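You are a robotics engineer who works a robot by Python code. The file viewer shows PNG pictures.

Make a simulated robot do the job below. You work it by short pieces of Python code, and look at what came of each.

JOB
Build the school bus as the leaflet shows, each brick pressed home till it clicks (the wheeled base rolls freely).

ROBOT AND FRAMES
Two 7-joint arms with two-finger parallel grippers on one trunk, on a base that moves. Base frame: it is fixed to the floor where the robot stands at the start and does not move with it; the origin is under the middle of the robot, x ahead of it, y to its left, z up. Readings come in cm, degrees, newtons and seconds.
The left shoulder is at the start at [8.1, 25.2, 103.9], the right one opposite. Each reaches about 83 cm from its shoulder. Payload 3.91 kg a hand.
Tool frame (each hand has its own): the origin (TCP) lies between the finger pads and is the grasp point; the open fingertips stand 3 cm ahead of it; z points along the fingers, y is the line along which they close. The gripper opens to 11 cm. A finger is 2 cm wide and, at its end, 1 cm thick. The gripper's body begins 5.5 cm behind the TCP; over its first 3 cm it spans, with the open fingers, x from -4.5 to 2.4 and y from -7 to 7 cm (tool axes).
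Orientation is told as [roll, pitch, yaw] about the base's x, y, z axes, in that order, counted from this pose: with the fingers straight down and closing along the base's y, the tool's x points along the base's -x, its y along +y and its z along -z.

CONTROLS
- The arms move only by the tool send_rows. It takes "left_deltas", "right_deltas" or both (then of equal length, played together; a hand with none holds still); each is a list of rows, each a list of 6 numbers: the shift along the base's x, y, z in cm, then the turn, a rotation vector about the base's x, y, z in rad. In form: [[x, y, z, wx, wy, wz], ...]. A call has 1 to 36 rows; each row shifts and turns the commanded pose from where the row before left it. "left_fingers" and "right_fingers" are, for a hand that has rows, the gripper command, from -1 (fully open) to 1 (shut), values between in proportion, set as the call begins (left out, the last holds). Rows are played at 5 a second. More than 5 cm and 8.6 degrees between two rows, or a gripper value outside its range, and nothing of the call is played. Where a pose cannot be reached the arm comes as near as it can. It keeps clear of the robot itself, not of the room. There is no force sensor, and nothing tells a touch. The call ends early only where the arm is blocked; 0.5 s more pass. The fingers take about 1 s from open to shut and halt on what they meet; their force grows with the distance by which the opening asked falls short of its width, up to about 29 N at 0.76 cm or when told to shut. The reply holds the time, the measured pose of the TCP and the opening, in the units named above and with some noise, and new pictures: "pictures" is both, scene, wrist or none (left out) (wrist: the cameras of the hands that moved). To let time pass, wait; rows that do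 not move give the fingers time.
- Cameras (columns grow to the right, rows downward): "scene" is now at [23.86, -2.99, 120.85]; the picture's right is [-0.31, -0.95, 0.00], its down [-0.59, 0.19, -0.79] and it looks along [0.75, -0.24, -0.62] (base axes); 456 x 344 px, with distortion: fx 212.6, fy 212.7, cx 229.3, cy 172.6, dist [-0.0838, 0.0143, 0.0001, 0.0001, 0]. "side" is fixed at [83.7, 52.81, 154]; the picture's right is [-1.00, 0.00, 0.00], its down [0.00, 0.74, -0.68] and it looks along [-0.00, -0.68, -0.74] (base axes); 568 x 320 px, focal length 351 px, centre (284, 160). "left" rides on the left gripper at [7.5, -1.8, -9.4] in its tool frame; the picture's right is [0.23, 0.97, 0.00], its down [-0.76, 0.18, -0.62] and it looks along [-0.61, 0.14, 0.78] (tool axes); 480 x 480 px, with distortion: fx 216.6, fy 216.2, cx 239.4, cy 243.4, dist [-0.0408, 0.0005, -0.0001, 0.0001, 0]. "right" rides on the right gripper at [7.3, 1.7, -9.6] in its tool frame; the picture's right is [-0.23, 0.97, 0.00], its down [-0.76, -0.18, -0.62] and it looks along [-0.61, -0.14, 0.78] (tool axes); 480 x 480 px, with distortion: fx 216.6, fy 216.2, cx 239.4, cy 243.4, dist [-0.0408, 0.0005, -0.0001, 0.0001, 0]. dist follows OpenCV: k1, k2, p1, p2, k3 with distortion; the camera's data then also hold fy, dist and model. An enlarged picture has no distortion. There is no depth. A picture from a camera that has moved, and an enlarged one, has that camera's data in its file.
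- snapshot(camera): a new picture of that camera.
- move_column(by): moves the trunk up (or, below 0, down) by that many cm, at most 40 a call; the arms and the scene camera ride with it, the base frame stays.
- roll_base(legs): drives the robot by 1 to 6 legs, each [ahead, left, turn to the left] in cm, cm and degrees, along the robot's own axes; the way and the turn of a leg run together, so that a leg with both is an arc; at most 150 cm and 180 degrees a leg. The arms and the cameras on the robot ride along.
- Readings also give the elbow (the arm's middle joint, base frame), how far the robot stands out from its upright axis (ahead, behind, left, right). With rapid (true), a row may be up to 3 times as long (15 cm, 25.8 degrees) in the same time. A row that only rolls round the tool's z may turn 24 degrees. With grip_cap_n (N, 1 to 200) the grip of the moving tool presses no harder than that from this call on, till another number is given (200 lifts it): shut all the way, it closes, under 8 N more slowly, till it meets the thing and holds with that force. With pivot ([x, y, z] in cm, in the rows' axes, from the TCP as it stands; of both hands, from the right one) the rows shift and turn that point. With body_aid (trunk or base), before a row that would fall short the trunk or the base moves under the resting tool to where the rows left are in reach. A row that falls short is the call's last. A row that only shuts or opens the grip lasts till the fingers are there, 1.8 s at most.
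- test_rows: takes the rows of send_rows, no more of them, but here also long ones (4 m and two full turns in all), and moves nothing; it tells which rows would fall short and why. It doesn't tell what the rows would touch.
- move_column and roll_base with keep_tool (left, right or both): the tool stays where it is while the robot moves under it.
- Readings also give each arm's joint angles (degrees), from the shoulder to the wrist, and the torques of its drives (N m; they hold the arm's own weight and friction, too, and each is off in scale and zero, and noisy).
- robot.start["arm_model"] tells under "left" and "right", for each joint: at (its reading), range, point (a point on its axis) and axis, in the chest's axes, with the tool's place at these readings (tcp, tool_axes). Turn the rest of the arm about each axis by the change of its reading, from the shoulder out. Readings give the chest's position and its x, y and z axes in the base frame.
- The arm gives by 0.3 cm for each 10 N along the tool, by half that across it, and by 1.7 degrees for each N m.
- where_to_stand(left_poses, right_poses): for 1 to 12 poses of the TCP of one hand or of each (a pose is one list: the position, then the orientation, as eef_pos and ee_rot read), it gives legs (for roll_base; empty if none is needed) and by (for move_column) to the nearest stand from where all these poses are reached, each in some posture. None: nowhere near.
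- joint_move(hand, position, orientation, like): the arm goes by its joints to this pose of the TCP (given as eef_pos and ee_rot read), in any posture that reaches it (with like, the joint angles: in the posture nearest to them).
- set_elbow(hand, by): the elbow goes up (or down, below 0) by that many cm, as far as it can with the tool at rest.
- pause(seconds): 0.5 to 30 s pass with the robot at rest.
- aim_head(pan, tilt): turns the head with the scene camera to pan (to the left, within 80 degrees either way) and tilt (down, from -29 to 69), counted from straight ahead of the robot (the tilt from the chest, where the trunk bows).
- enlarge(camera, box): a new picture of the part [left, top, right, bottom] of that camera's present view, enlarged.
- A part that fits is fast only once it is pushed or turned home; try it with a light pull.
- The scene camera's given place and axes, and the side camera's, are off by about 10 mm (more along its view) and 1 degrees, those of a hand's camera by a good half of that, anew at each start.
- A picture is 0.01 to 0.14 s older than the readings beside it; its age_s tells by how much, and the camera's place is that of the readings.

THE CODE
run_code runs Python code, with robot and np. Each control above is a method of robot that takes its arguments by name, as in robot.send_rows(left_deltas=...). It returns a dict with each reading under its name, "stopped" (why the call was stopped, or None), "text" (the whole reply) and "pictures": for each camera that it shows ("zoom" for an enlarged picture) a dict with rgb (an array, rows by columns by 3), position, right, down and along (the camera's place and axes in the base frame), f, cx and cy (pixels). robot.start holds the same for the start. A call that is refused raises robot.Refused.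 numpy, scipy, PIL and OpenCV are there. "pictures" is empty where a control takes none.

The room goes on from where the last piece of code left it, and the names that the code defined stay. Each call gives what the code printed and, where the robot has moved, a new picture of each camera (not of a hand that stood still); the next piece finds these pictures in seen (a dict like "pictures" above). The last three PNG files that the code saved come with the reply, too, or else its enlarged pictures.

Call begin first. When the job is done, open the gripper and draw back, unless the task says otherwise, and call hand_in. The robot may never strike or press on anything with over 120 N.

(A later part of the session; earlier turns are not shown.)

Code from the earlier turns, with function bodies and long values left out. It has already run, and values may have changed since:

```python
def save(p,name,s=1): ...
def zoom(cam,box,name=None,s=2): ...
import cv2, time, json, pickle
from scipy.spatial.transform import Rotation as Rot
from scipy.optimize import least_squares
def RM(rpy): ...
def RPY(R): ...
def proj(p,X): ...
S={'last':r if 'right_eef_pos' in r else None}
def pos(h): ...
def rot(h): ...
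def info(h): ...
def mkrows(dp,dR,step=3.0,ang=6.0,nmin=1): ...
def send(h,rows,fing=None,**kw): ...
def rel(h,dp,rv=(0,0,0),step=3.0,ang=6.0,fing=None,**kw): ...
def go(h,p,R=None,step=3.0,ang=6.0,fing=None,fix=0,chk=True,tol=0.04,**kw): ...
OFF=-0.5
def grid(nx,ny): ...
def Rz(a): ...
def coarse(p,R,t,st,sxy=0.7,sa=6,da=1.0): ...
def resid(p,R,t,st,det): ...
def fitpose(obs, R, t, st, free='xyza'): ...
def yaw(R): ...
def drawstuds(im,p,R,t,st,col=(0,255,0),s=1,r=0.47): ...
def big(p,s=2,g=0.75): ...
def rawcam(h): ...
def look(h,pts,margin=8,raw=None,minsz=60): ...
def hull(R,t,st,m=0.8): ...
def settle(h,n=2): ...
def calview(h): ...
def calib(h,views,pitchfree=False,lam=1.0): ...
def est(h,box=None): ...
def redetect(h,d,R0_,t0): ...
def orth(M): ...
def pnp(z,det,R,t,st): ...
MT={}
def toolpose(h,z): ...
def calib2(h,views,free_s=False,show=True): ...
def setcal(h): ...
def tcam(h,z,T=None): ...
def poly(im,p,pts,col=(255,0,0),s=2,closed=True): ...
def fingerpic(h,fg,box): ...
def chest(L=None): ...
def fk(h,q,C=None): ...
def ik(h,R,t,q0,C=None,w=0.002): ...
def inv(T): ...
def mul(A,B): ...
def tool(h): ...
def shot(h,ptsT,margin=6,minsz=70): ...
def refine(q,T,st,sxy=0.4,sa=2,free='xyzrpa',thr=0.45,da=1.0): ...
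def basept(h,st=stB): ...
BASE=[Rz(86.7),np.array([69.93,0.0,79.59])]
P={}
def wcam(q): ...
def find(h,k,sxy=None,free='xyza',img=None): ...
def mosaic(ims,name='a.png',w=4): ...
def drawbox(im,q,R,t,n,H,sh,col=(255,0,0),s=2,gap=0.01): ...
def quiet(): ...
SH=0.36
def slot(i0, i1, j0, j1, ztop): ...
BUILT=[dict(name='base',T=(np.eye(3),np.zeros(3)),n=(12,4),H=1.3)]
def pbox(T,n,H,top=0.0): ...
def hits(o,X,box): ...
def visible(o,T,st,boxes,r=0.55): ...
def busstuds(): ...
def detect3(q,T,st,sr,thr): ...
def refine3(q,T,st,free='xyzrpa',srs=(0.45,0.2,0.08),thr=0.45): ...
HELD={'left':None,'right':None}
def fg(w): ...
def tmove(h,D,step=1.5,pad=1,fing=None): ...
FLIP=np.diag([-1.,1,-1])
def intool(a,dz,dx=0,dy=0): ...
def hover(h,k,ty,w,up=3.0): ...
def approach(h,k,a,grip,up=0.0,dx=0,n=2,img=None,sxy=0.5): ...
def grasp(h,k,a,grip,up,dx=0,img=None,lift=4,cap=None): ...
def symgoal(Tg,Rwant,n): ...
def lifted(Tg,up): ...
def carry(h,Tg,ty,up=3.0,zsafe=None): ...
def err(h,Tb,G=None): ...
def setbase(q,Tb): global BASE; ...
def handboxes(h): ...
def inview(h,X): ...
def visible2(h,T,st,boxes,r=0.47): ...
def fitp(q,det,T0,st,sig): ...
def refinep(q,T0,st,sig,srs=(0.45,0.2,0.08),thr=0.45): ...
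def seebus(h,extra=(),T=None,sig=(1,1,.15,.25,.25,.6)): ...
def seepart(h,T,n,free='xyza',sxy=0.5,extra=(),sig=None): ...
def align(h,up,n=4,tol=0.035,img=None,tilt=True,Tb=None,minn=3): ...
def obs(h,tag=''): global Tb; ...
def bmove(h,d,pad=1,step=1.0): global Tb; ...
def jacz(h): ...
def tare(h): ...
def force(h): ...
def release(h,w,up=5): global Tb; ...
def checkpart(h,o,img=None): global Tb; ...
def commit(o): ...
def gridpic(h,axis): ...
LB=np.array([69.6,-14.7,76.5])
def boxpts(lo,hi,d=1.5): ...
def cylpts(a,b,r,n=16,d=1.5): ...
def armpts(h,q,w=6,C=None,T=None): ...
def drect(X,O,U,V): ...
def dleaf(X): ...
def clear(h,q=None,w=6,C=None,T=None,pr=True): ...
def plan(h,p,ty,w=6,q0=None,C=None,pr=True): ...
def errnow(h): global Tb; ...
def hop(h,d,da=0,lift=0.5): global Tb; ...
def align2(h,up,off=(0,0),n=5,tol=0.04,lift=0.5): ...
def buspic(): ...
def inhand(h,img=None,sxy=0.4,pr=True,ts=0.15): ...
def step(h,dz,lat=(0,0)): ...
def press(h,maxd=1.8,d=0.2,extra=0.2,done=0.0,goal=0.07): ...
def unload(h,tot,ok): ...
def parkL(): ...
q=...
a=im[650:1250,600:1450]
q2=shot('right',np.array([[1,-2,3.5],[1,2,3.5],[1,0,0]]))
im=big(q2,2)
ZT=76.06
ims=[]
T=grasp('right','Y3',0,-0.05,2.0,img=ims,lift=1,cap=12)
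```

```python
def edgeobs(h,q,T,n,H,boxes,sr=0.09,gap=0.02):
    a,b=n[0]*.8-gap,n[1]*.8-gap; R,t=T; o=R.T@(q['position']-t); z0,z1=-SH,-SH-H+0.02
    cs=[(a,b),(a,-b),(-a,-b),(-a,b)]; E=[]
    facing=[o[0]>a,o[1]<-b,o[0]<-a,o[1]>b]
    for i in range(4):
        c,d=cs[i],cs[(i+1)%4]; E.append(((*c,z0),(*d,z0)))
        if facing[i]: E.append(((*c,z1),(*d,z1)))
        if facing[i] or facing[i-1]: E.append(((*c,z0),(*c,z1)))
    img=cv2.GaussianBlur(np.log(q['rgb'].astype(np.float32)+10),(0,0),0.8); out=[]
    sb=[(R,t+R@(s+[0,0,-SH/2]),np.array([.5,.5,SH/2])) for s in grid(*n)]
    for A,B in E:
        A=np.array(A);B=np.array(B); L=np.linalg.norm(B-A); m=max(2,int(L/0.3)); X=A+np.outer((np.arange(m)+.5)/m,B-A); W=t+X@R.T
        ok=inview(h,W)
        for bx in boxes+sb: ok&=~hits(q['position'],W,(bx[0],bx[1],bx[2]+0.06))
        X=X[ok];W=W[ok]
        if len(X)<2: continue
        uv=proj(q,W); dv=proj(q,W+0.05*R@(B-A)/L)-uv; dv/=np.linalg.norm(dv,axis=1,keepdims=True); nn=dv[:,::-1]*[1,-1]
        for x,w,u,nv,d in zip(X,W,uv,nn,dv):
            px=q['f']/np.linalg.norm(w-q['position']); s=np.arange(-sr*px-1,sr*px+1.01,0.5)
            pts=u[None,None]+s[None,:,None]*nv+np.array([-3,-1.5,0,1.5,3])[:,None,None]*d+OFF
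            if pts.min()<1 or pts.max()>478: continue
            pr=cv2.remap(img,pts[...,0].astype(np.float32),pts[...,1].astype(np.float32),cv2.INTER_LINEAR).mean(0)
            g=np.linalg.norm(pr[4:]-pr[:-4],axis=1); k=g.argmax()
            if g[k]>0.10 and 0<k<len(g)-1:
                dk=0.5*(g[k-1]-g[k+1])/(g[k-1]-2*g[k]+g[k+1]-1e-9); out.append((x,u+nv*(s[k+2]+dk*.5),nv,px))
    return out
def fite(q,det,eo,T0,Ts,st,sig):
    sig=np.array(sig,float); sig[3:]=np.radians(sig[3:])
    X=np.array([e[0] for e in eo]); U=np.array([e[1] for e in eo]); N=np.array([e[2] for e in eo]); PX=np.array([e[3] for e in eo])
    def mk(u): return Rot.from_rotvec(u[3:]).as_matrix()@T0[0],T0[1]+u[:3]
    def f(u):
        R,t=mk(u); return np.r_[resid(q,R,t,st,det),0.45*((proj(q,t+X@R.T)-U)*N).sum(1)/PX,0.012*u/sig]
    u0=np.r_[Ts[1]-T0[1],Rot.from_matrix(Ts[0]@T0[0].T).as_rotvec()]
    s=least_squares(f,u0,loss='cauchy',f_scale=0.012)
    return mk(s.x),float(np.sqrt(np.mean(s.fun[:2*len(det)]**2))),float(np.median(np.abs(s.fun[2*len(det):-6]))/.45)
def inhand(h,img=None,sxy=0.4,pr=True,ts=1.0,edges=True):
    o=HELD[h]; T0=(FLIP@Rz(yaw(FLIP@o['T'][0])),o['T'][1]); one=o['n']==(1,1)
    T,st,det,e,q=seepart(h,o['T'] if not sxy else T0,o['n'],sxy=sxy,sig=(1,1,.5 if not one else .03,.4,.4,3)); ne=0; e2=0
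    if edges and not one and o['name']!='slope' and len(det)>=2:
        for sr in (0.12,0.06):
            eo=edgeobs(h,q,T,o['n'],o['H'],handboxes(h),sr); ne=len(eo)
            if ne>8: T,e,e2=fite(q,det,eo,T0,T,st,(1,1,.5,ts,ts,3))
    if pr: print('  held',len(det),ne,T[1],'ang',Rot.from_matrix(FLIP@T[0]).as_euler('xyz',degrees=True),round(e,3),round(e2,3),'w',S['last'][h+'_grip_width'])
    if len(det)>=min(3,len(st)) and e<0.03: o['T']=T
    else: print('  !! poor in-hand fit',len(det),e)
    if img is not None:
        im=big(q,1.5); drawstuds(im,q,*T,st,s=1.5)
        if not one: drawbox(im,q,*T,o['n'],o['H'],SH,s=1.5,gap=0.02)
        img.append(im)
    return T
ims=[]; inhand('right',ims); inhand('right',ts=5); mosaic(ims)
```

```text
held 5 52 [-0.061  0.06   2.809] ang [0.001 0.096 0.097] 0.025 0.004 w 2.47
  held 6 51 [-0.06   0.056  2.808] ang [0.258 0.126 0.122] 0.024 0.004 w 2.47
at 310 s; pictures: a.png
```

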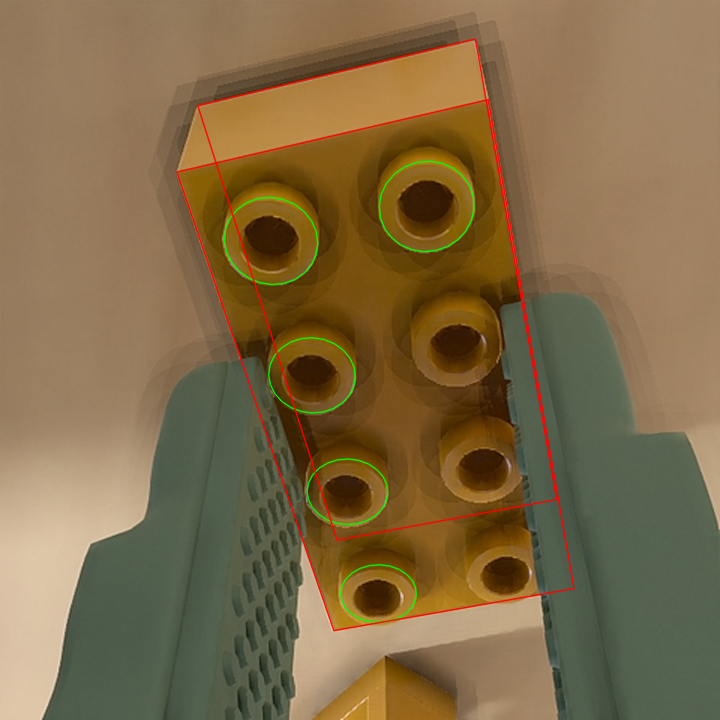

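```python
def fitdims(h,T,n,H):
    T,st,det,e,q=seepart(h,T,n,sxy=0.3,sig=(1,1,.5,.4,.4,3))
    eo=edgeobs(h,q,T,n,H,handboxes(h),0.12)
    X=np.array([e[0] for e in eo]); U=np.array([e[1] for e in eo]); N=np.array([e[2] for e in eo]); PX=np.array([e[3] for e in eo])
    a,b=n[0]*.8-.02,n[1]*.8-.02; fr=(X[:,2]+SH)/(-H+.02)
    def f(u):
        R=Rot.from_rotvec(u[3:6]).as_matrix()@T[0]; t=T[1]+u[:3]
        Y=np.c_[X[:,0]*(n[0]*.8-u[6])/a,X[:,1]*(n[1]*.8-u[6])/b,-u[7]-fr*u[8]]
        return np.r_[resid(q,R,t,st,det),0.45*((proj(q,t+Y@R.T)-U)*N).sum(1)/PX,0.012*u[3:5]/0.005]
    s=least_squares(f,np.r_[np.zeros(6),.02,SH,H],loss='cauchy',f_scale=0.012)
    print(len(det),len(eo),T[1],'->',T[1]+s.x[:3],np.degrees(s.x[3:6]),'gap,SH,H',s.x[6:],np.sqrt(np.mean(s.fun[:2*len(det)]**2)),0.006*np.sqrt(np.diag(np.linalg.pinv(s.jac.T@s.jac)))[6:])
fitdims('right',HELD['right']['T'],(4,2),1.92); fitdims('right',HELD['right']['T'],(4,2),1.92)
T=mul(inv(tool('left')),mul(BASE,BUILT[2]['T']))
quiet()
```

```text
6 51 [-0.005  0.07   2.672] -> [0.006 0.069 2.655] [ 0.062  0.18  -0.03 ] gap,SH,H [0.044 0.41  1.875] 0.013784251196260285 [0.006 0.012 0.027]
6 51 [-0.005  0.07   2.671] -> [0.006 0.069 2.654] [ 0.061  0.181 -0.025] gap,SH,H [0.044 0.41  1.875] 0.01370184062266293 [0.006 0.012 0.027]
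at 310 s; pictures: none, as the robot has not moved
```

```python
SH=0.40; ZT=76.05
for k in P: P[k]['t'][2]=ZT+P[k]['H']+SH-0.03
_eo=edgeobs
def edgeobs(h,q,T,n,H,boxes,sr=0.09,gap=0.04): return _eo(h,q,T,n,H-0.02,boxes,sr,gap)
inhand('right')
send('right',mkrows([0,0,5],np.zeros(3),1.0))
carry('right',slot(4,7,2,3,1.89),-93,up=3.2,zsafe=89); clear('right',w=2.5); ims=[]; inhand('right',ims)
for b in BUILT[1:]: b['T'][1][2]=1.89
Tb=None; errnow('right'); setbase(S['q'],Tb); align2('right',2.7,(-0.25,0),n=2,tol=.08); align2('right',0.75,(-0.25,0),n=1,tol=.1)
ims=[cv2.resize(ims[0],(480,480)),buspic()]; mosaic(ims)
```

```text
held 6 52 [-0.003  0.07   2.674] ang [-0.096  0.095  0.   ] 0.013 0.006 w 2.47
  clear leaf 10.1 elbow wall 33.7 elbow table 16.8 body [109. -12. -98.  83. -96.  82.  -7.]
  held 5 51 [0.029 0.075 2.636] ang [-0.247 -0.511 -0.114] 0.018 0.005 w 2.47
  align 20 [-0.202  0.222  3.241] [-0.145  0.67  -0.089]
  align 20 [-0.227  0.044  2.703] [-0.116  0.685 -0.067]
  align 20 [-0.224  0.05   2.697] [-0.139  0.67  -0.074]
  align 22 [-0.326 -0.045  0.818] [ 0.061  0.646 -0.043]
at 318 s; pictures: scene, right, side, a.png
```

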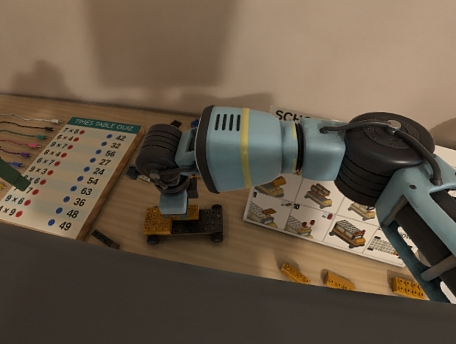

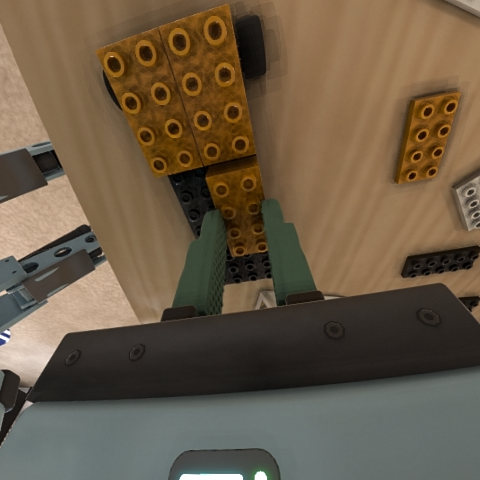

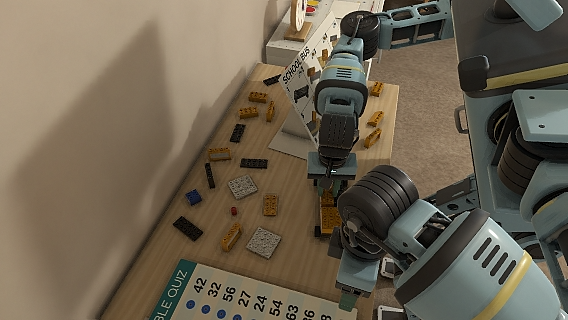

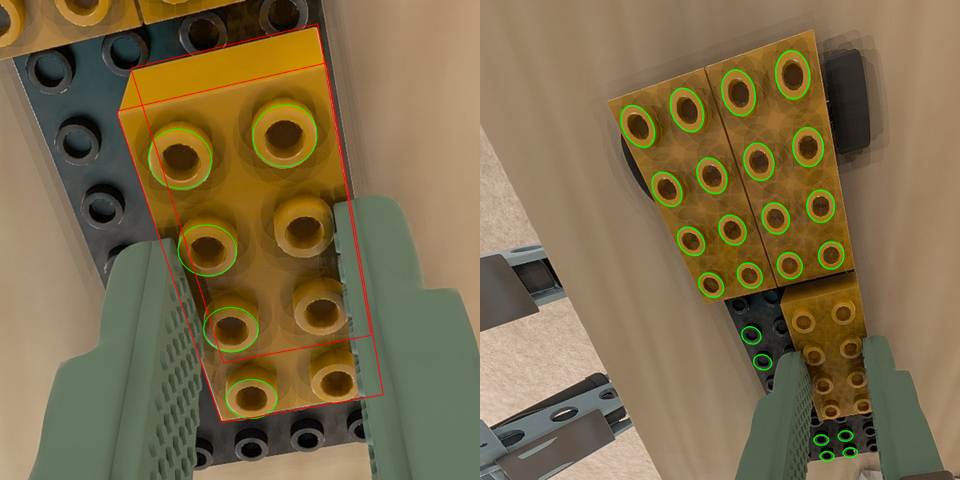

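```python
RIN,ROUT=0.29,0.47
def ringobs(h,q,T,st,sr=0.045,boxes=()):
    R,t=T; th=np.linspace(0,2*np.pi,20,endpoint=False); c=np.c_[np.cos(th),np.sin(th),0*th]
    img=cv2.GaussianBlur(np.log(q['rgb'].astype(np.float32)+10),(0,0),0.7)
    s=np.linspace(-sr-0.015,sr+0.015,25); out=[]
    for r in (RIN,ROUT):
        C=np.repeat(st,len(c),0); N=np.tile(c,(len(st),1)); Tn=N[:,[1,0,2]]*[-1,1,0]; prof=0
        for dt in (-.03,0,.03):
            X=(C+dt*Tn)[:,None]+N[:,None]*(r+s)[None,:,None]
            uv=(proj(q,t+X.reshape(-1,3)@R.T)+OFF).astype(np.float32).reshape(len(C),len(s),2)
            prof=prof+cv2.remap(img,uv[...,0],uv[...,1],cv2.INTER_LINEAR)/3
        d=(prof[:,4:]-prof[:,:-4]).mean(2); g=d if r==RIN else np.abs(d)
        k=g.argmax(1); ok=(k>0)&(k<g.shape[1]-1)&(g.max(1)>0.03)&(uv.min((1,2))>1)&(uv.max((1,2))<478)
        W=t+(C+N*r+[0,0,.03])@R.T
        for b in boxes: ok&=~hits(q['position'],W,b)
        for i in np.where(ok)[0]:
            kk=k[i]; dk=0.5*(g[i,kk-1]-g[i,kk+1])/(g[i,kk-1]-2*g[i,kk]+g[i,kk+1]-1e-9)
            X=C[i]+N[i]*r; Xo=C[i]+N[i]*(r+s[kk+2]+dk*(s[1]-s[0])); out.append((X,Xo,Tn[i],r))
    if not out: return []
    X=np.array([o[0] for o in out]); W=t+np.array([o[1] for o in out])@R.T; u=proj(q,W); dv=proj(q,W+0.02*np.array([o[2] for o in out])@R.T)-u
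    dv/=np.linalg.norm(dv,axis=1,keepdims=True); px=q['f']/np.linalg.norm(W-q['position'],axis=1)
    S['rr']=[np.median([np.linalg.norm(o[1]-o[0]+np.cross(o[2],[0,0,1])*o[3]) for o in out if o[3]==r] or [0]) for r in (RIN,ROUT)]
    return list(zip(X,u,dv[:,::-1]*[1,-1],px))
def fitedges(q,eo,T0,Ts,sig,c=None):
    sig=np.array(sig,float); sig[3:]=np.radians(sig[3:])
    X,U,N,PX=[np.array([e[i] for e in eo]) for i in range(4)]; c=Ts[1]+Ts[0]@X.mean(0)
    def mk(u):
        dR=Rot.from_rotvec(u[3:]).as_matrix(); return dR@T0[0],c+dR@(T0[1]-c)+u[:3]
    def f(u):
        R,t=mk(u); return np.r_[((proj(q,t+X@R.T)-U)*N).sum(1)/PX,0.03*u/sig]
    dR=Ts[0]@T0[0].T; u0=np.r_[Ts[1]-c-dR@(T0[1]-c),Rot.from_matrix(dR).as_rotvec()]
    s=least_squares(f,u0,loss='soft_l1',f_scale=0.008)
    return mk(s.x),float(np.median(np.abs(s.fun[:-6])))
o=HELD['right']; T=o['T']; q=shot('right',hull(*T,grid(4,2),1.3)); T0=(FLIP@Rz(yaw(FLIP@T[0])),T[1])
for it in range(3):
    eo=ringobs('right',q,T,grid(4,2),boxes=handboxes('right')); T,e=fitedges(q,eo,T0,T,(1,1,.5,2,2,3)); print(len(eo),S['rr'],T[1],Rot.from_matrix(FLIP@T[0]).as_euler('xyz',degrees=True),e)
im=big(q,2); drawbox(im,q,*T,(4,2),1.89,SH,s=2,gap=.04)
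for e_ in eo: cv2.circle(im,tuple(int(x) for x in e_[1]*2),1,(0,255,0),-1)
save(im[:860,150:850],'a.png')
```

```text
274 [np.float64(0.28866876974701877), np.float64(0.46918828941881646)] [-0.039  0.057  2.709] [-0.106 -0.164  0.01 ] 0.005480843221974344
289 [np.float64(0.2907872044667601), np.float64(0.46384232245385637)] [-0.041  0.057  2.711] [-0.079 -0.152  0.015] 0.005881622745683858
289 [np.float64(0.2909896680340169), np.float64(0.46348737612366675)] [-0.042  0.057  2.713] [-0.056 -0.163  0.016] 0.005628033055890933
at 318 s; pictures: a.png
```

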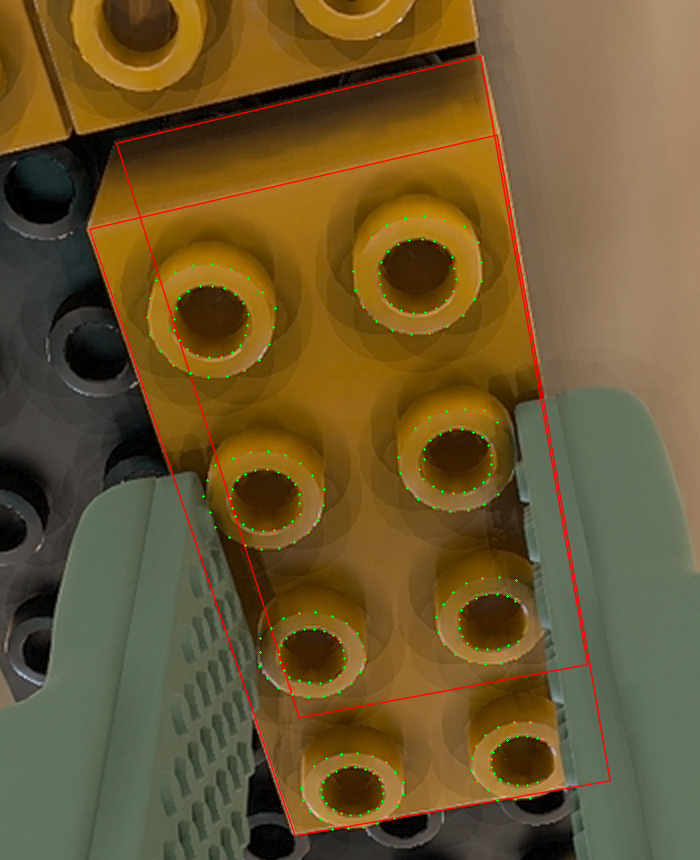

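```python
def polish(h,q,T,T0,st,sig,boxes=(),srs=(0.06,0.04)):
    e=9;n=0
    for sr in srs:
        eo=ringobs(h,q,T,st,sr,boxes); n=len(eo)
        if n<12: return T,9,n
        T,e=fitedges(q,eo,T0,T,sig)
    return T,e,n
def seepart(h,T,n,free='xyza',sxy=0.5,extra=(),sig=None):
    sa=grid(*n); q=shot(h,hull(*T,sa,1.3)); boxes=handboxes(h)+list(extra); st=sa[visible2(h,T,sa,boxes,0.35)]
    R,t=T
    if len(st)==0: return T,st,[],9,q
    if sxy: R,t,_=coarse(q,R,t,st,sxy=sxy,sa=3 if len(st)>1 else 0)
    if sig is None: sig=(1,1,.5 if len(sa)>1 else .05,*((2,2) if 'r' in free else (.1,.1)),5)
    s1=list(sig); s1[3]=min(s1[3],.3); s1[4]=min(s1[4],.3)
    T1,det,e=refinep(q,(R,t),st,s1,srs=(0.25,0.15,0.08),thr=0.4)
    if not det: return T1,st,det,9,q
    T,e,ne=polish(h,q,T1,(R,T1[1]) if len(sa)>1 else (R,t),sa[visible2(h,T1,sa,boxes,0.1)],sig,boxes)
    return T,st,det,e,q
def seebus(h,extra=(),T=None,sig=(1,1,.15,.25,.25,.6),maxd=9):
    Tw=mul(inv(tool(h)),BASE)
    if T is None: T=Tw
    else:
        a=yaw(Tw[0].T@T[0]); Rn=Tw[0]@Rz(a); c=inv(T)[1]; c[2]=0; T=(Rn,T[1]+T[0]@c-Rn@c)
    st=busstuds()
    boxes=handboxes(h)+[pbox(mul(T,b['T']),b['n'],b['H']) for b in BUILT]+list(extra)
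    if HELD[h]: boxes.append(pbox(HELD[h]['T'],HELD[h]['n'],HELD[h]['H'],-0.2))
    st=st[visible2(h,T,st,boxes)]
    if len(st)==0: return T,st,[],9,None
    pts=np.vstack([T[1]+(st+d)@T[0].T for d in ([.9,.9,0],[-.9,-.9,0],[.9,-.9,0],[-.9,.9,0])])
    q=shot(h,pts); T1,det,e=refinep(q,T,st,sig,thr=0.4)
    if len(det)<2: return T1,st,det,9,q
    T,e,ne=polish(h,q,T1,T,st[[d[0] for d in det]],sig)
    return T,st,det,e,q
def inhand(h,img=None,sxy=0.4,pr=True,ts=1.0):
    o=HELD[h]; T0=(FLIP@Rz(yaw(FLIP@o['T'][0])),o['T'][1]); one=o['n']==(1,1)
    T,st,det,e,q=seepart(h,T0,o['n'],sxy=sxy,sig=(1,1,.5 if not one else .03,ts,ts,3))
    if pr: print('  held',len(det),T[1],'ang',Rot.from_matrix(FLIP@T[0]).as_euler('xyz',degrees=True),round(e,3),'w',S['last'][h+'_grip_width'])
    if len(det)>=min(2,len(st)) and e<0.02: o['T']=T
    else: print('  !! poor in-hand fit',len(det),e)
    if img is not None:
        im=big(q,1); drawstuds(im,q,*T,st)
        if not one: drawbox(im,q,*T,o['n'],o['H']-.03,SH,s=1,gap=0.04)
        img.append(im)
    return T
inhand('right'); align2('right',0.6,(-0.02,0),n=5,tol=.04); tare('right')
for i in range(3): dp,da=step('right',-0.17)
quiet()
```

```text
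held 5 [-0.038  0.057  2.708] ang [-0.049 -0.082  0.024] 0.006 w 2.47
  align 22 [-0.393 -0.032  0.755] [0.158 0.329 0.099]
  align 22 [0.009 0.067 0.592] [0.158 0.346 0.078]
  align 22 [ 0.018 -0.01   0.579] [0.075 0.352 0.086]
  -0.17 held[-0.042  0.057  2.716] F0 n22 [ 0.011 -0.007  0.475] [0.134 0.315 0.059]
  -0.17 held[-0.041  0.057  2.714] F2 n22 [ 0.001 -0.005  0.357] [0.191 0.307 0.045]
  -0.17 held[-0.042  0.057  2.715] F4 n23 [-0.    -0.001  0.324] [0.127 0.277 0.041]
at 321 s; pictures: scene, right, side
```

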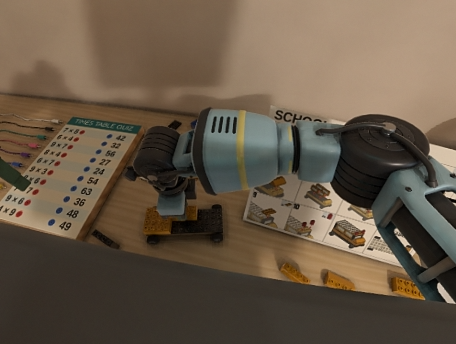

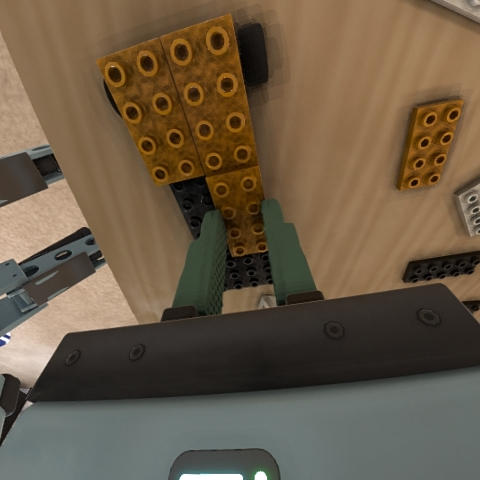

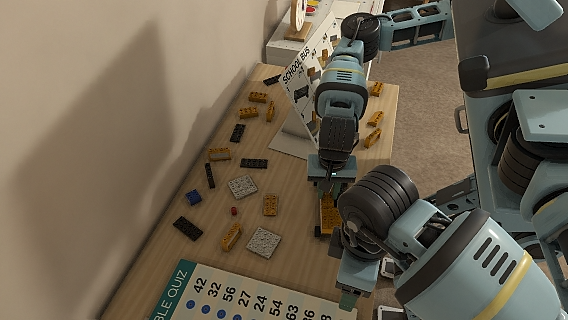

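```python
ok,tot=press('right',done=0.25,maxd=2.0); print(ok,tot); unload('right',tot,ok)
if ok:
    o=release('right',3.6); send('right',[[0]*6]*3,fg(7)); ims=[]; dp,da=checkpart('right',o,ims); mosaic(ims)
```

```text
-0.20 held[-0.044  0.056  2.719] F8 n23 [-0.005  0.002  0.309] [-0.013  0.263  0.061]
  -0.20 held[-0.043  0.056  2.717] F13 n23 [-0.004  0.001  0.294] [0.022 0.243 0.059]
  -0.20 held[-0.043  0.058  2.621] F16 n23 [-0.006  0.009  0.266] [-0.061  0.337  0.07 ]
  -0.20 held[-0.04   0.057  2.609] F18 n22 [-0.004  0.007  0.268] [-0.18   0.272  0.071]
  -0.20 held[-0.04   0.057  2.603] F19 n22 [-0.001  0.005  0.037] [-0.135  0.283  0.079]
  -0.20 held[-0.043  0.057  2.608] F22 n23 [-0.006  0.009 -0.009] [-0.099  0.314  0.031]
True 1.45
  unloaded F -1
  check Y3 bus 32/32 e0.010 part 8 e0.005 [ 0.004  0.003 -0.004] [-0.177  0.103  0.021] BASE [69.889 -0.097 79.59 ] 86.74
at 329 s; pictures: scene, right, side, a.png
```

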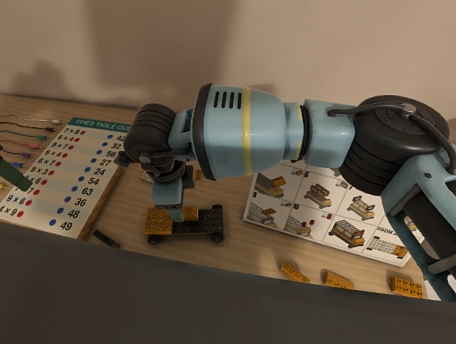

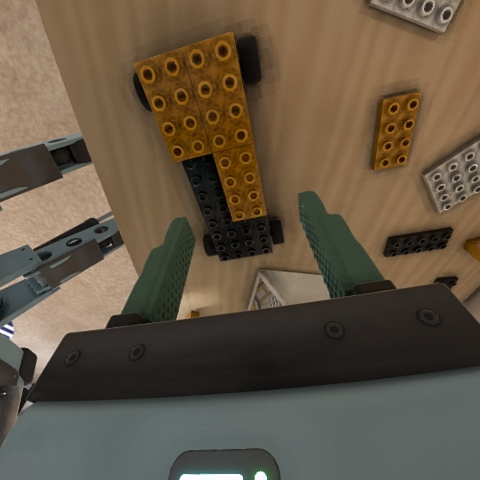

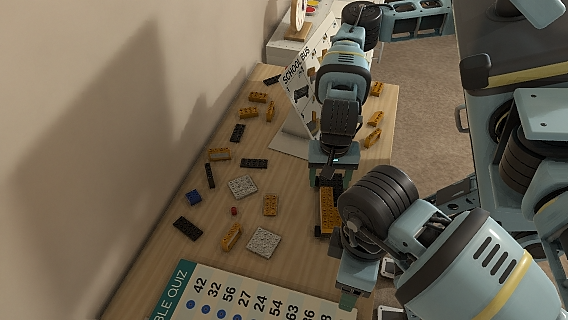

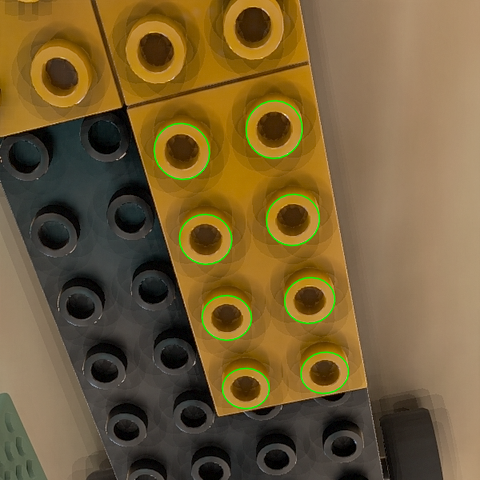

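```python
commit(o)
def pathclear(h,p,ty,w=5,n=6):
    q=np.array(S['last'][h+'_joint angles']); p0=pos(h); y0=RPY(rot(h))[2]; dy=(ty-y0+180)%360-180; m=[]
    for s in np.linspace(0,1,n+1)[1:]:
        q,e=ik(h,RM([0,0,y0+dy*s]),p0+(np.array(p)-p0)*s,q); m.append(clear(h,q,w,pr=False))
    return np.min(m,0)
def sgo(h,p,ty,w=None,minc=1.5,**kw):
    w0=w or S['last'][h+'_grip_width']
    c=pathclear(h,p,ty,max(w0,S['last'][h+'_grip_width']))
    if c[0]<minc or c[1]<minc-1: raise RuntimeError(f'clearance {c}')
    return go(h,p,ty,fing=None if w is None else fg(w),**kw)
sgo('right',[62,-8,93],-100,4.0); sgo('right',[53,-30,93],-115); sgo('right',[47.7,-51,90],-115.4); clear('right',w=4)
hover('right','Y4',-115.4,4.0,up=2.5); ims=[]
T=approach('right','Y4',0,-0.10,up=2.0,n=1); clear('right',w=4)
T=grasp('right','Y4',0,-0.10,2.0,img=ims,lift=1.5,cap=14); mosaic(ims); info('right')
```

```text
Traceback (most recent call last):
  File "code68", line 13, in <module>
    sgo('right',[62,-8,93],-100,4.0); sgo('right',[53,-30,93],-115); sgo('right',[47.7,-51,90],-115.4); clear('right',w=4)
                                      ~~~^^^^^^^^^^^^^^^^^^^^^^^^^^
  File "code68", line 12, in sgo
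    return go(h,p,ty,fing=None if w is None else fg(w),**kw)
  File "code17", line 10, in go
    if 'every row' not in t: raise RuntimeError(t)
                             ^^^^^^^^^^^^^^^^^^^^^
RuntimeError: right hand would fall short: row 7, 8 (row 7: joint 4 at its end (1 is at the shoulder); short by 1.5 cm and 1.0 degrees; the last pose is in reach with the trunk moved by 5.0 cm; with body_aid the robot looks for a place from which the rows are in reach)
at 330 s; pictures: scene, right, side
```

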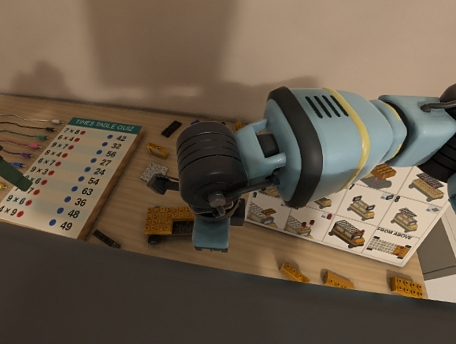

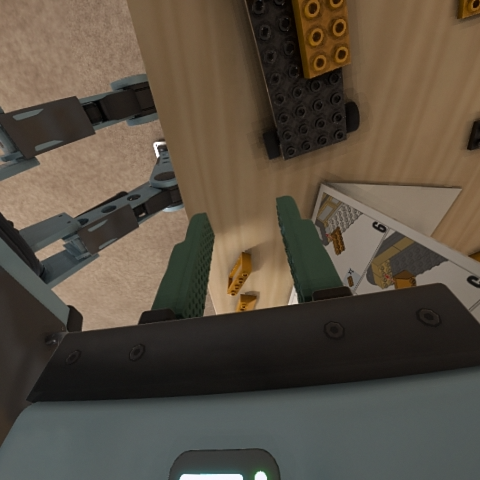

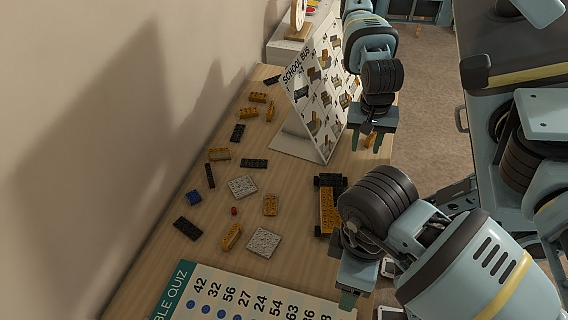

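```python
sgo('right',[60,-28,90],-115); sgo('right',[54,-43,89],-115); sgo('right',[47.9,-51,87],-115.4); clear('right',w=4)
hover('right','Y4',-115.4,4.0,up=2.5); ims=[]
T=approach('right','Y4',0,-0.10,up=2.0,n=1); clear('right',w=4)
T=grasp('right','Y4',0,-0.10,2.0,img=ims,lift=1.5,cap=14); mosaic(ims); info('right')
```

```text
clear leaf 5.0 fing wall 41.9 body table 16.4 body [ 108.   95. -103.  138. -105.   76.  -36.]
  Y4 8 off [-0.063  0.265  0.843] [  0.176   0.15  179.665] 0.006
  Y4 8 off [0.205 0.223 0.146] [0.013 0.161 0.075] 0.005
  clear leaf 2.9 fing wall 41.7 body table 12.6 body [  93.   93.  -96.  135. -110.   70.  145.]
  Y4 8 off [0.097 0.268 0.41 ] [0.207 0.305 0.134] 0.005
  Y4 8 off [0.155 0.032 0.007] [ 0.001 -0.015  0.215] 0.006
  Y4 8 off [-0.037 -0.056 -0.037] [ 0.002 -0.01  -0.32 ] 0.005
  width 2.48
  held 7 [-0.049  0.06   2.691] ang [ 0.078 -0.241 -0.275] 0.005 w 2.48
right pos [47.7, -51.17, 82.56] rot [0.1, 0.4, 64.4] w 2.48 q [91.8, 92.9, -95.5, 135.1, -111.3, 68.9, 146.3] elb [21.9, -62.89, 113.81] stopped None
at 349 s; pictures: scene, right, side, a.png
```

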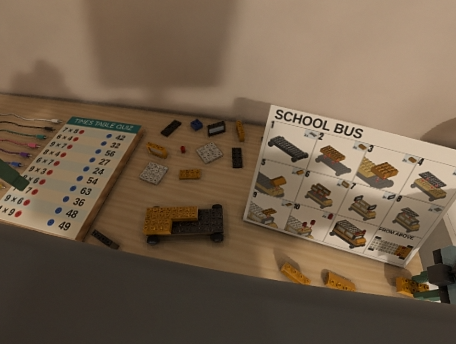

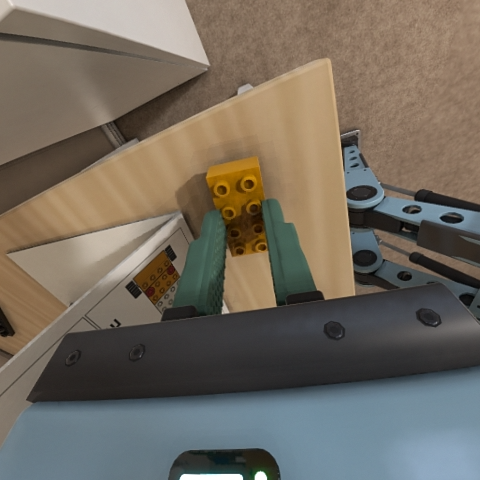

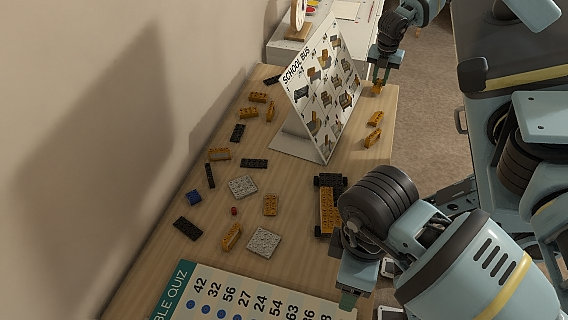

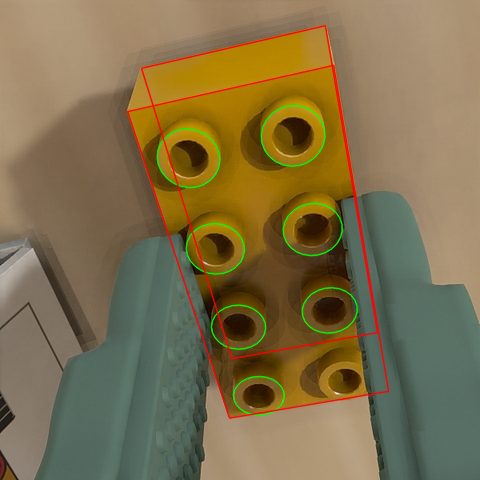

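```python
def approach(h,k,a,grip,up=0.0,dx=0,n=2,img=None,sxy=0.5,dy=0):
    p=P[k]; G=intool(a,grip+SH-up,dx,dy)
    T=mul(inv(tool(h)),(Rz(p['yaw']),p['t']))
    T=symgoal(T,G[0],p['n']) if p['n']!=(1,1) else (rot(h).T@Rz(yaw(rot(h)@G[0])),T[1])
    for it in range(n+1):
        T,st,det,e,q=seepart(h,T,p['n'],sxy=sxy if it==0 else 0.25)
        if len(det)<min(3,len(st)) or len(det)==0 or e>0.02: raise RuntimeError(f'poor fit {len(det)} {e}')
        if p['n']==(1,1): T=(rot(h).T@Rz(yaw(rot(h)@G[0])),T[1])
        D=mul(T,inv(G)); rv=Rot.from_matrix(D[0]).as_rotvec()
        print(' ',k,len(det),'off',D[1],np.degrees(rv),round(e,3))
        if np.linalg.norm(rv)>0.15 or np.linalg.norm(D[1][:2])>1.5 or abs(D[1][2])>2.5: raise RuntimeError('large correction')
        if it==n or (np.abs(D[1]).max()<0.06 and np.abs(rv).max()<0.006): break
        tmove(h,D); T=mul(inv(D),T)
    W=mul(q['T'],T); p['t'][:2]=W[1][:2]; p['yaw']=yaw(W[0])
    if img is not None: im=big(q,1); drawstuds(im,q,*T,st); img.append(im)
    return T
send('right',mkrows([0.5,0,6],np.zeros(3),1.0))
sgo('right',[48.2,-51,88.5],154); sgo('right',[48.2,-51,88.5],-116); info('right')
sgo('right',[54,-43,89],-115); sgo('right',[60,-28,90],-110); sgo('right',[64,-10,90],-95); info('right')
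carry('right',slot(4,7,0,1,1.89),-93,up=3.2,zsafe=89); ims=[]; inhand('right',ims)
Tb=None; errnow('right'); setbase(S['q'],Tb); align2('right',2.7,(-0.22,0.22),n=2,tol=.08); align2('right',0.8,(-0.22,0.22),n=1,tol=.1)
ims.append(buspic()); mosaic(ims)
```

```text
right pos [48.22, -51.0, 88.44] rot [-0.2, -0.2, -116.3] w 2.48 q [87.2, 96.3, -77.7, 139.1, -100.7, 77.0, -35.0] elb [20.75, -62.8, 115.22] stopped None
right pos [64.23, -9.73, 89.84] rot [0.1, 0.2, -94.8] w 2.48 q [98.9, 7.0, -86.0, 112.8, -105.0, 97.9, 3.4] elb [60.54, -40.52, 105.35] stopped None
  held 6 [-0.051  0.058  2.702] ang [ 0.089 -0.42  -0.192] 0.006 w 2.48
  align 23 [-0.097  0.18   3.19 ] [-0.166  0.488  0.318]
  align 23 [-0.247  0.097  2.77 ] [-0.148  0.5   -0.2  ]
  align 24 [-0.23   0.22   2.549] [-0.165  0.528 -0.204]
  align 24 [-0.23   0.218  2.547] [-0.107  0.527 -0.2  ]
  align 24 [-0.185  0.261  0.821] [-0.049  0.554 -0.213]
at 368 s; pictures: scene, right, side, a.png
```

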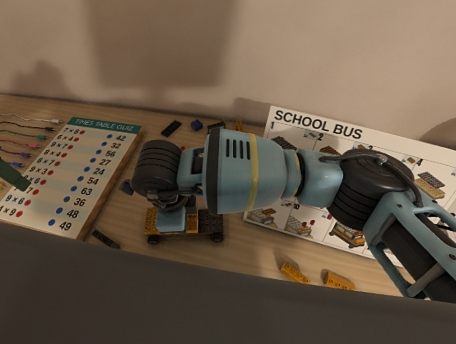

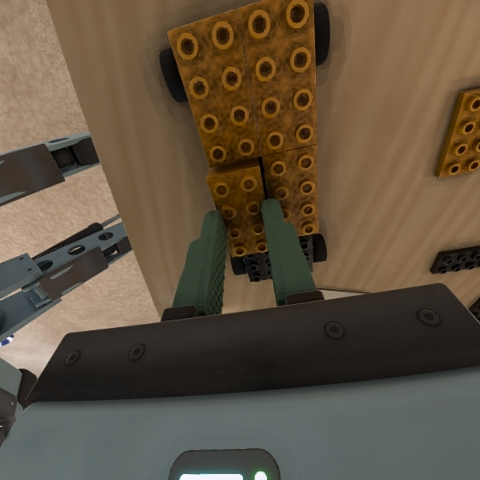

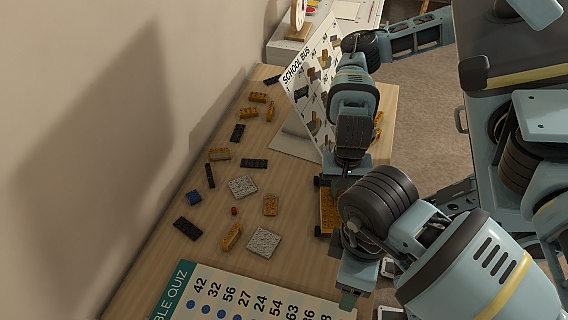

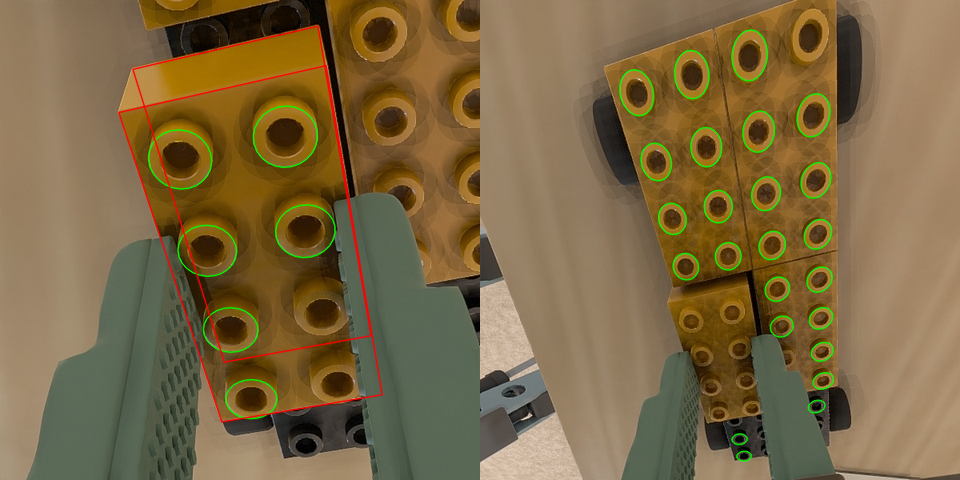

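```python
align2('right',0.62,(-0.01,0.01),n=5,tol=.04,lift=0.4); tare('right')
for i in range(4): 
    dp,da=step('right',-0.15)
quiet()
```

```text
align 24 [-0.185  0.263  0.818] [-0.11   0.553 -0.223]
  align 23 [-0.046  0.027  0.724] [0.05  0.513 0.18 ]
  -0.15 held[-0.05   0.057  2.698] F-0 n22 [-0.034  0.037  0.523] [-0.134  0.383  0.203]
  -0.15 held[-0.05   0.057  2.699] F0 n23 [-0.035  0.036  0.418] [-0.124  0.386  0.219]
  -0.15 held[-0.055  0.056  2.706] F2 n23 [0.004 0.002 0.342] [-0.171  0.385  0.04 ]
  -0.15 held[-0.055  0.056  2.707] F4 n23 [0.002 0.005 0.333] [-0.07   0.351  0.025]
at 371 s; pictures: scene, right, side
```

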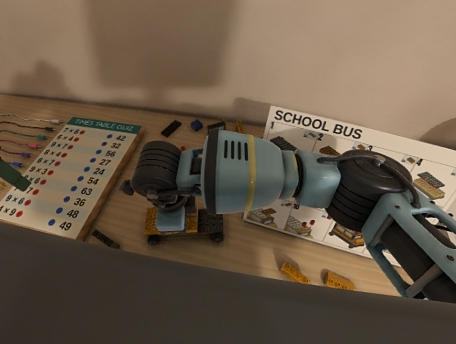

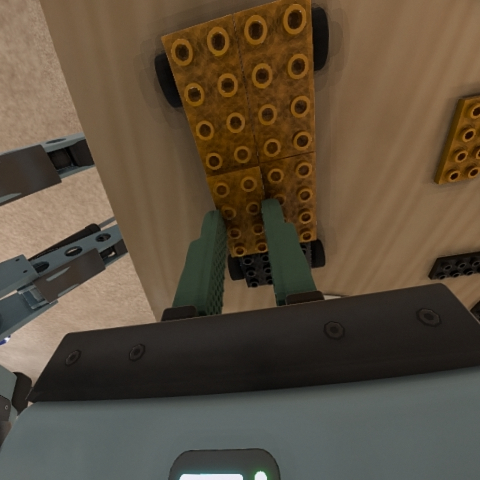

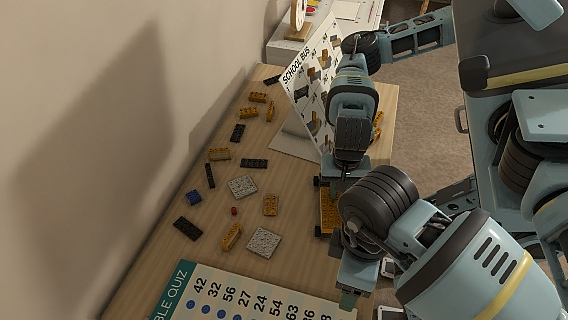

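```python
def tippos(h,o):
    global Tb
    Tb,st,det,e,q=seebus(h,T=Tb,extra=[pbox(mul(Tb,o['G']),o['n'],o['H'],0.4)])
    if len(det)<3 or e>0.03: raise RuntimeError(f'poor bus fit {len(det)}/{len(st)} {e}')
    S['q']=q;S['st']=st;S['nd']=len(det); ti=inv(Tb); return ti[0]@[0,0,3]+ti[1]-o['G'][1]
def tippress(h,o,at=(0,0),w=0.6,maxd=2.0,d=0.2,goal=0.07,extra=0.2,z0=0.33):
    send(h,[[0]*6]*3,fg(w))
    for it in range(3):
        p=tippos(h,o); e=p-[at[0],at[1],z0+0.3]; print('  tip',p)
        if np.abs(e).max()<0.12: break
        bmove(h,-e)
    tare(h); tot=-(p[2]-z0); ok=False
    while tot<maxd:
        bmove(h,[0,0,-d]); tot+=d; p=tippos(h,o); F=force(h); print(f'  tot{tot:.2f} F{F:.0f}',p)
        if p[2]<goal and F>5: ok=True; break
    if ok and extra:
        bmove(h,[0,0,-extra]); tot+=extra; print(f'  extra F{force(h):.0f}',tippos(h,o))
    bmove(h,[0,0,max(tot,0)+0.6],step=0.5)
    return ok
bmove('right',[0,0,0.15]); o=release('right',3.1,up=0.8)
ok=tippress('right',o); print(ok)
bmove('right',[0,0,4]); send('right',[[0]*6]*3,fg(7)); ims=[]; dp,da=checkpart('right',o,ims); mosaic(ims)
```

```text
tip [-0.061  0.234  0.771]
  tip [0.016 0.014 0.555]
  tot-0.02 F0 [0.021 0.028 0.367]
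  tot0.18 F4 [0.018 0.02  0.36 ]
  tot0.38 F8 [0.015 0.022 0.351]
  tot0.58 F14 [0.013 0.021 0.336]
  tot0.78 F16 [0.013 0.022 0.332]
  tot0.98 F19 [0.009 0.023 0.294]
  tot1.18 F18 [0.014 0.024 0.03 ]
  extra F25 [0.016 0.027 0.028]
True
  check Y4 bus 35/35 e0.010 part 8 e0.004 [ 0.002 -0.003  0.009] [-0.025 -0.01   0.013] BASE [70.154  0.003 79.59 ] 87.75
at 384 s; pictures: scene, right, side, a.png
```

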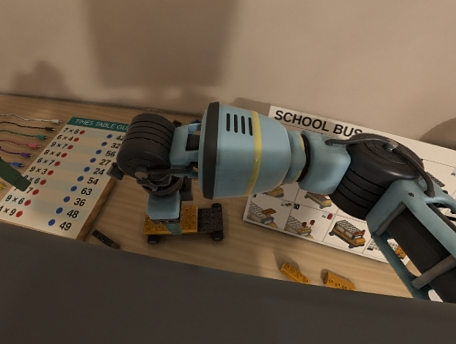

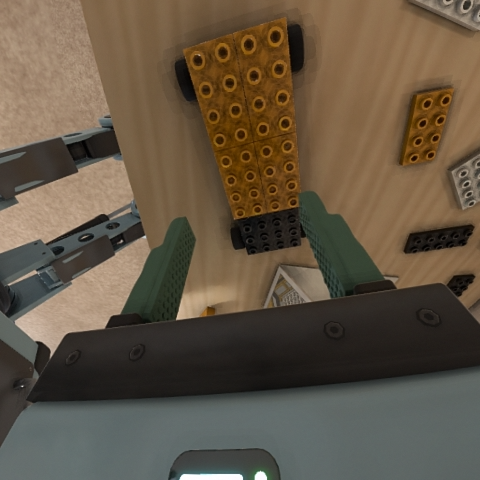

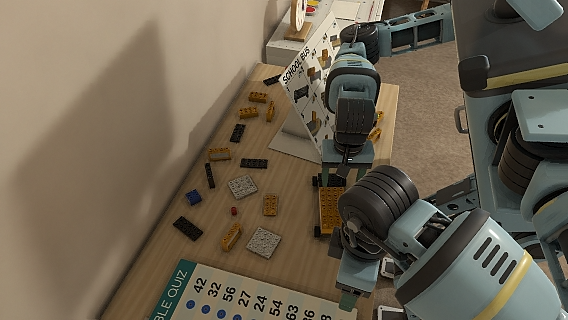

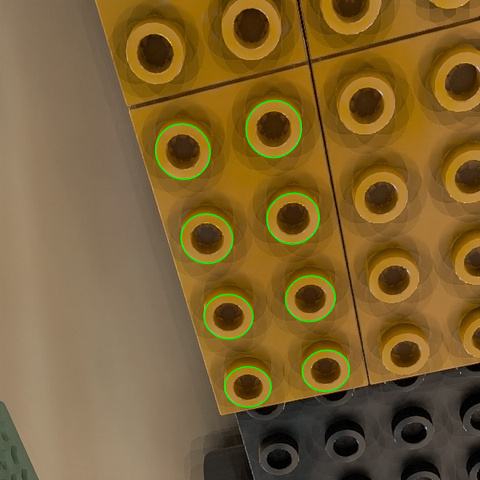

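```python
commit(o)
go('right',[66,-10,100],-60); sgo('right',[62,-27,106],-16,8)
go('left',[78,20,112],-16); go('left',[92,2,112],-16); clear('left'); info('left')
print(S['last']['text'][-420:])
def rframe():
    x,y,hd=S['last']['robot x, y, heading']; return Rz(hd),np.array([x,y,0])
z=zoom('side',[380,90,568,320]); Rr,tr=rframe(); im=big(z,2.4)
for yy,col in ((17,(255,255,0)),):
    for x in range(-20,31,10): poly(im,z,[tr+Rr@[x,yy,zz] for zz in (20,100)],col,2.4,False)
    for zz in (20,40,60,76,100): poly(im,z,[tr+Rr@[x,yy,zz] for x in (-20,30)],(255,0,0) if zz==76 else col,2.4,False)
save(im,'a.png')
```

```text
clear leaf 21.4 fing wall 15.8 wrist table 34.6 upper [ 129.   34.  -85.   78.   99. -105.   44.]
left pos [92.06, 1.98, 111.98] rot [0.0, 0.1, -16.1] w 7.63 q [128.8, 34.5, -85.0, 77.5, 98.7, -105.0, 44.1] elb [75.13, 26.06, 122.45] stopped None
 8.15, -2.07, -0.03, 0.04, 0.08]
right_elbow: [51.67, -55.21, 118.98]
left joints allow a turn about the tool's z of: [210.0, -130.0]
trunk travel left (down, up): [-41.2, 10.3]
robot x, y, heading: [30.64, -4.68, -15.9]
stands out: [62.5, 28.4, 48.7, 50.2]
chest position: [34.84, -5.79, 116.31]
chest axes: [[0.8725, -0.2456, -0.4224], [0.2708, 0.9626, -0.0002], [0.4067, -0.1142, 0.9064]]
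head pan, tilt: [10.1, 55.0]
at 392 s; pictures: scene, right, left, side, a.png
```

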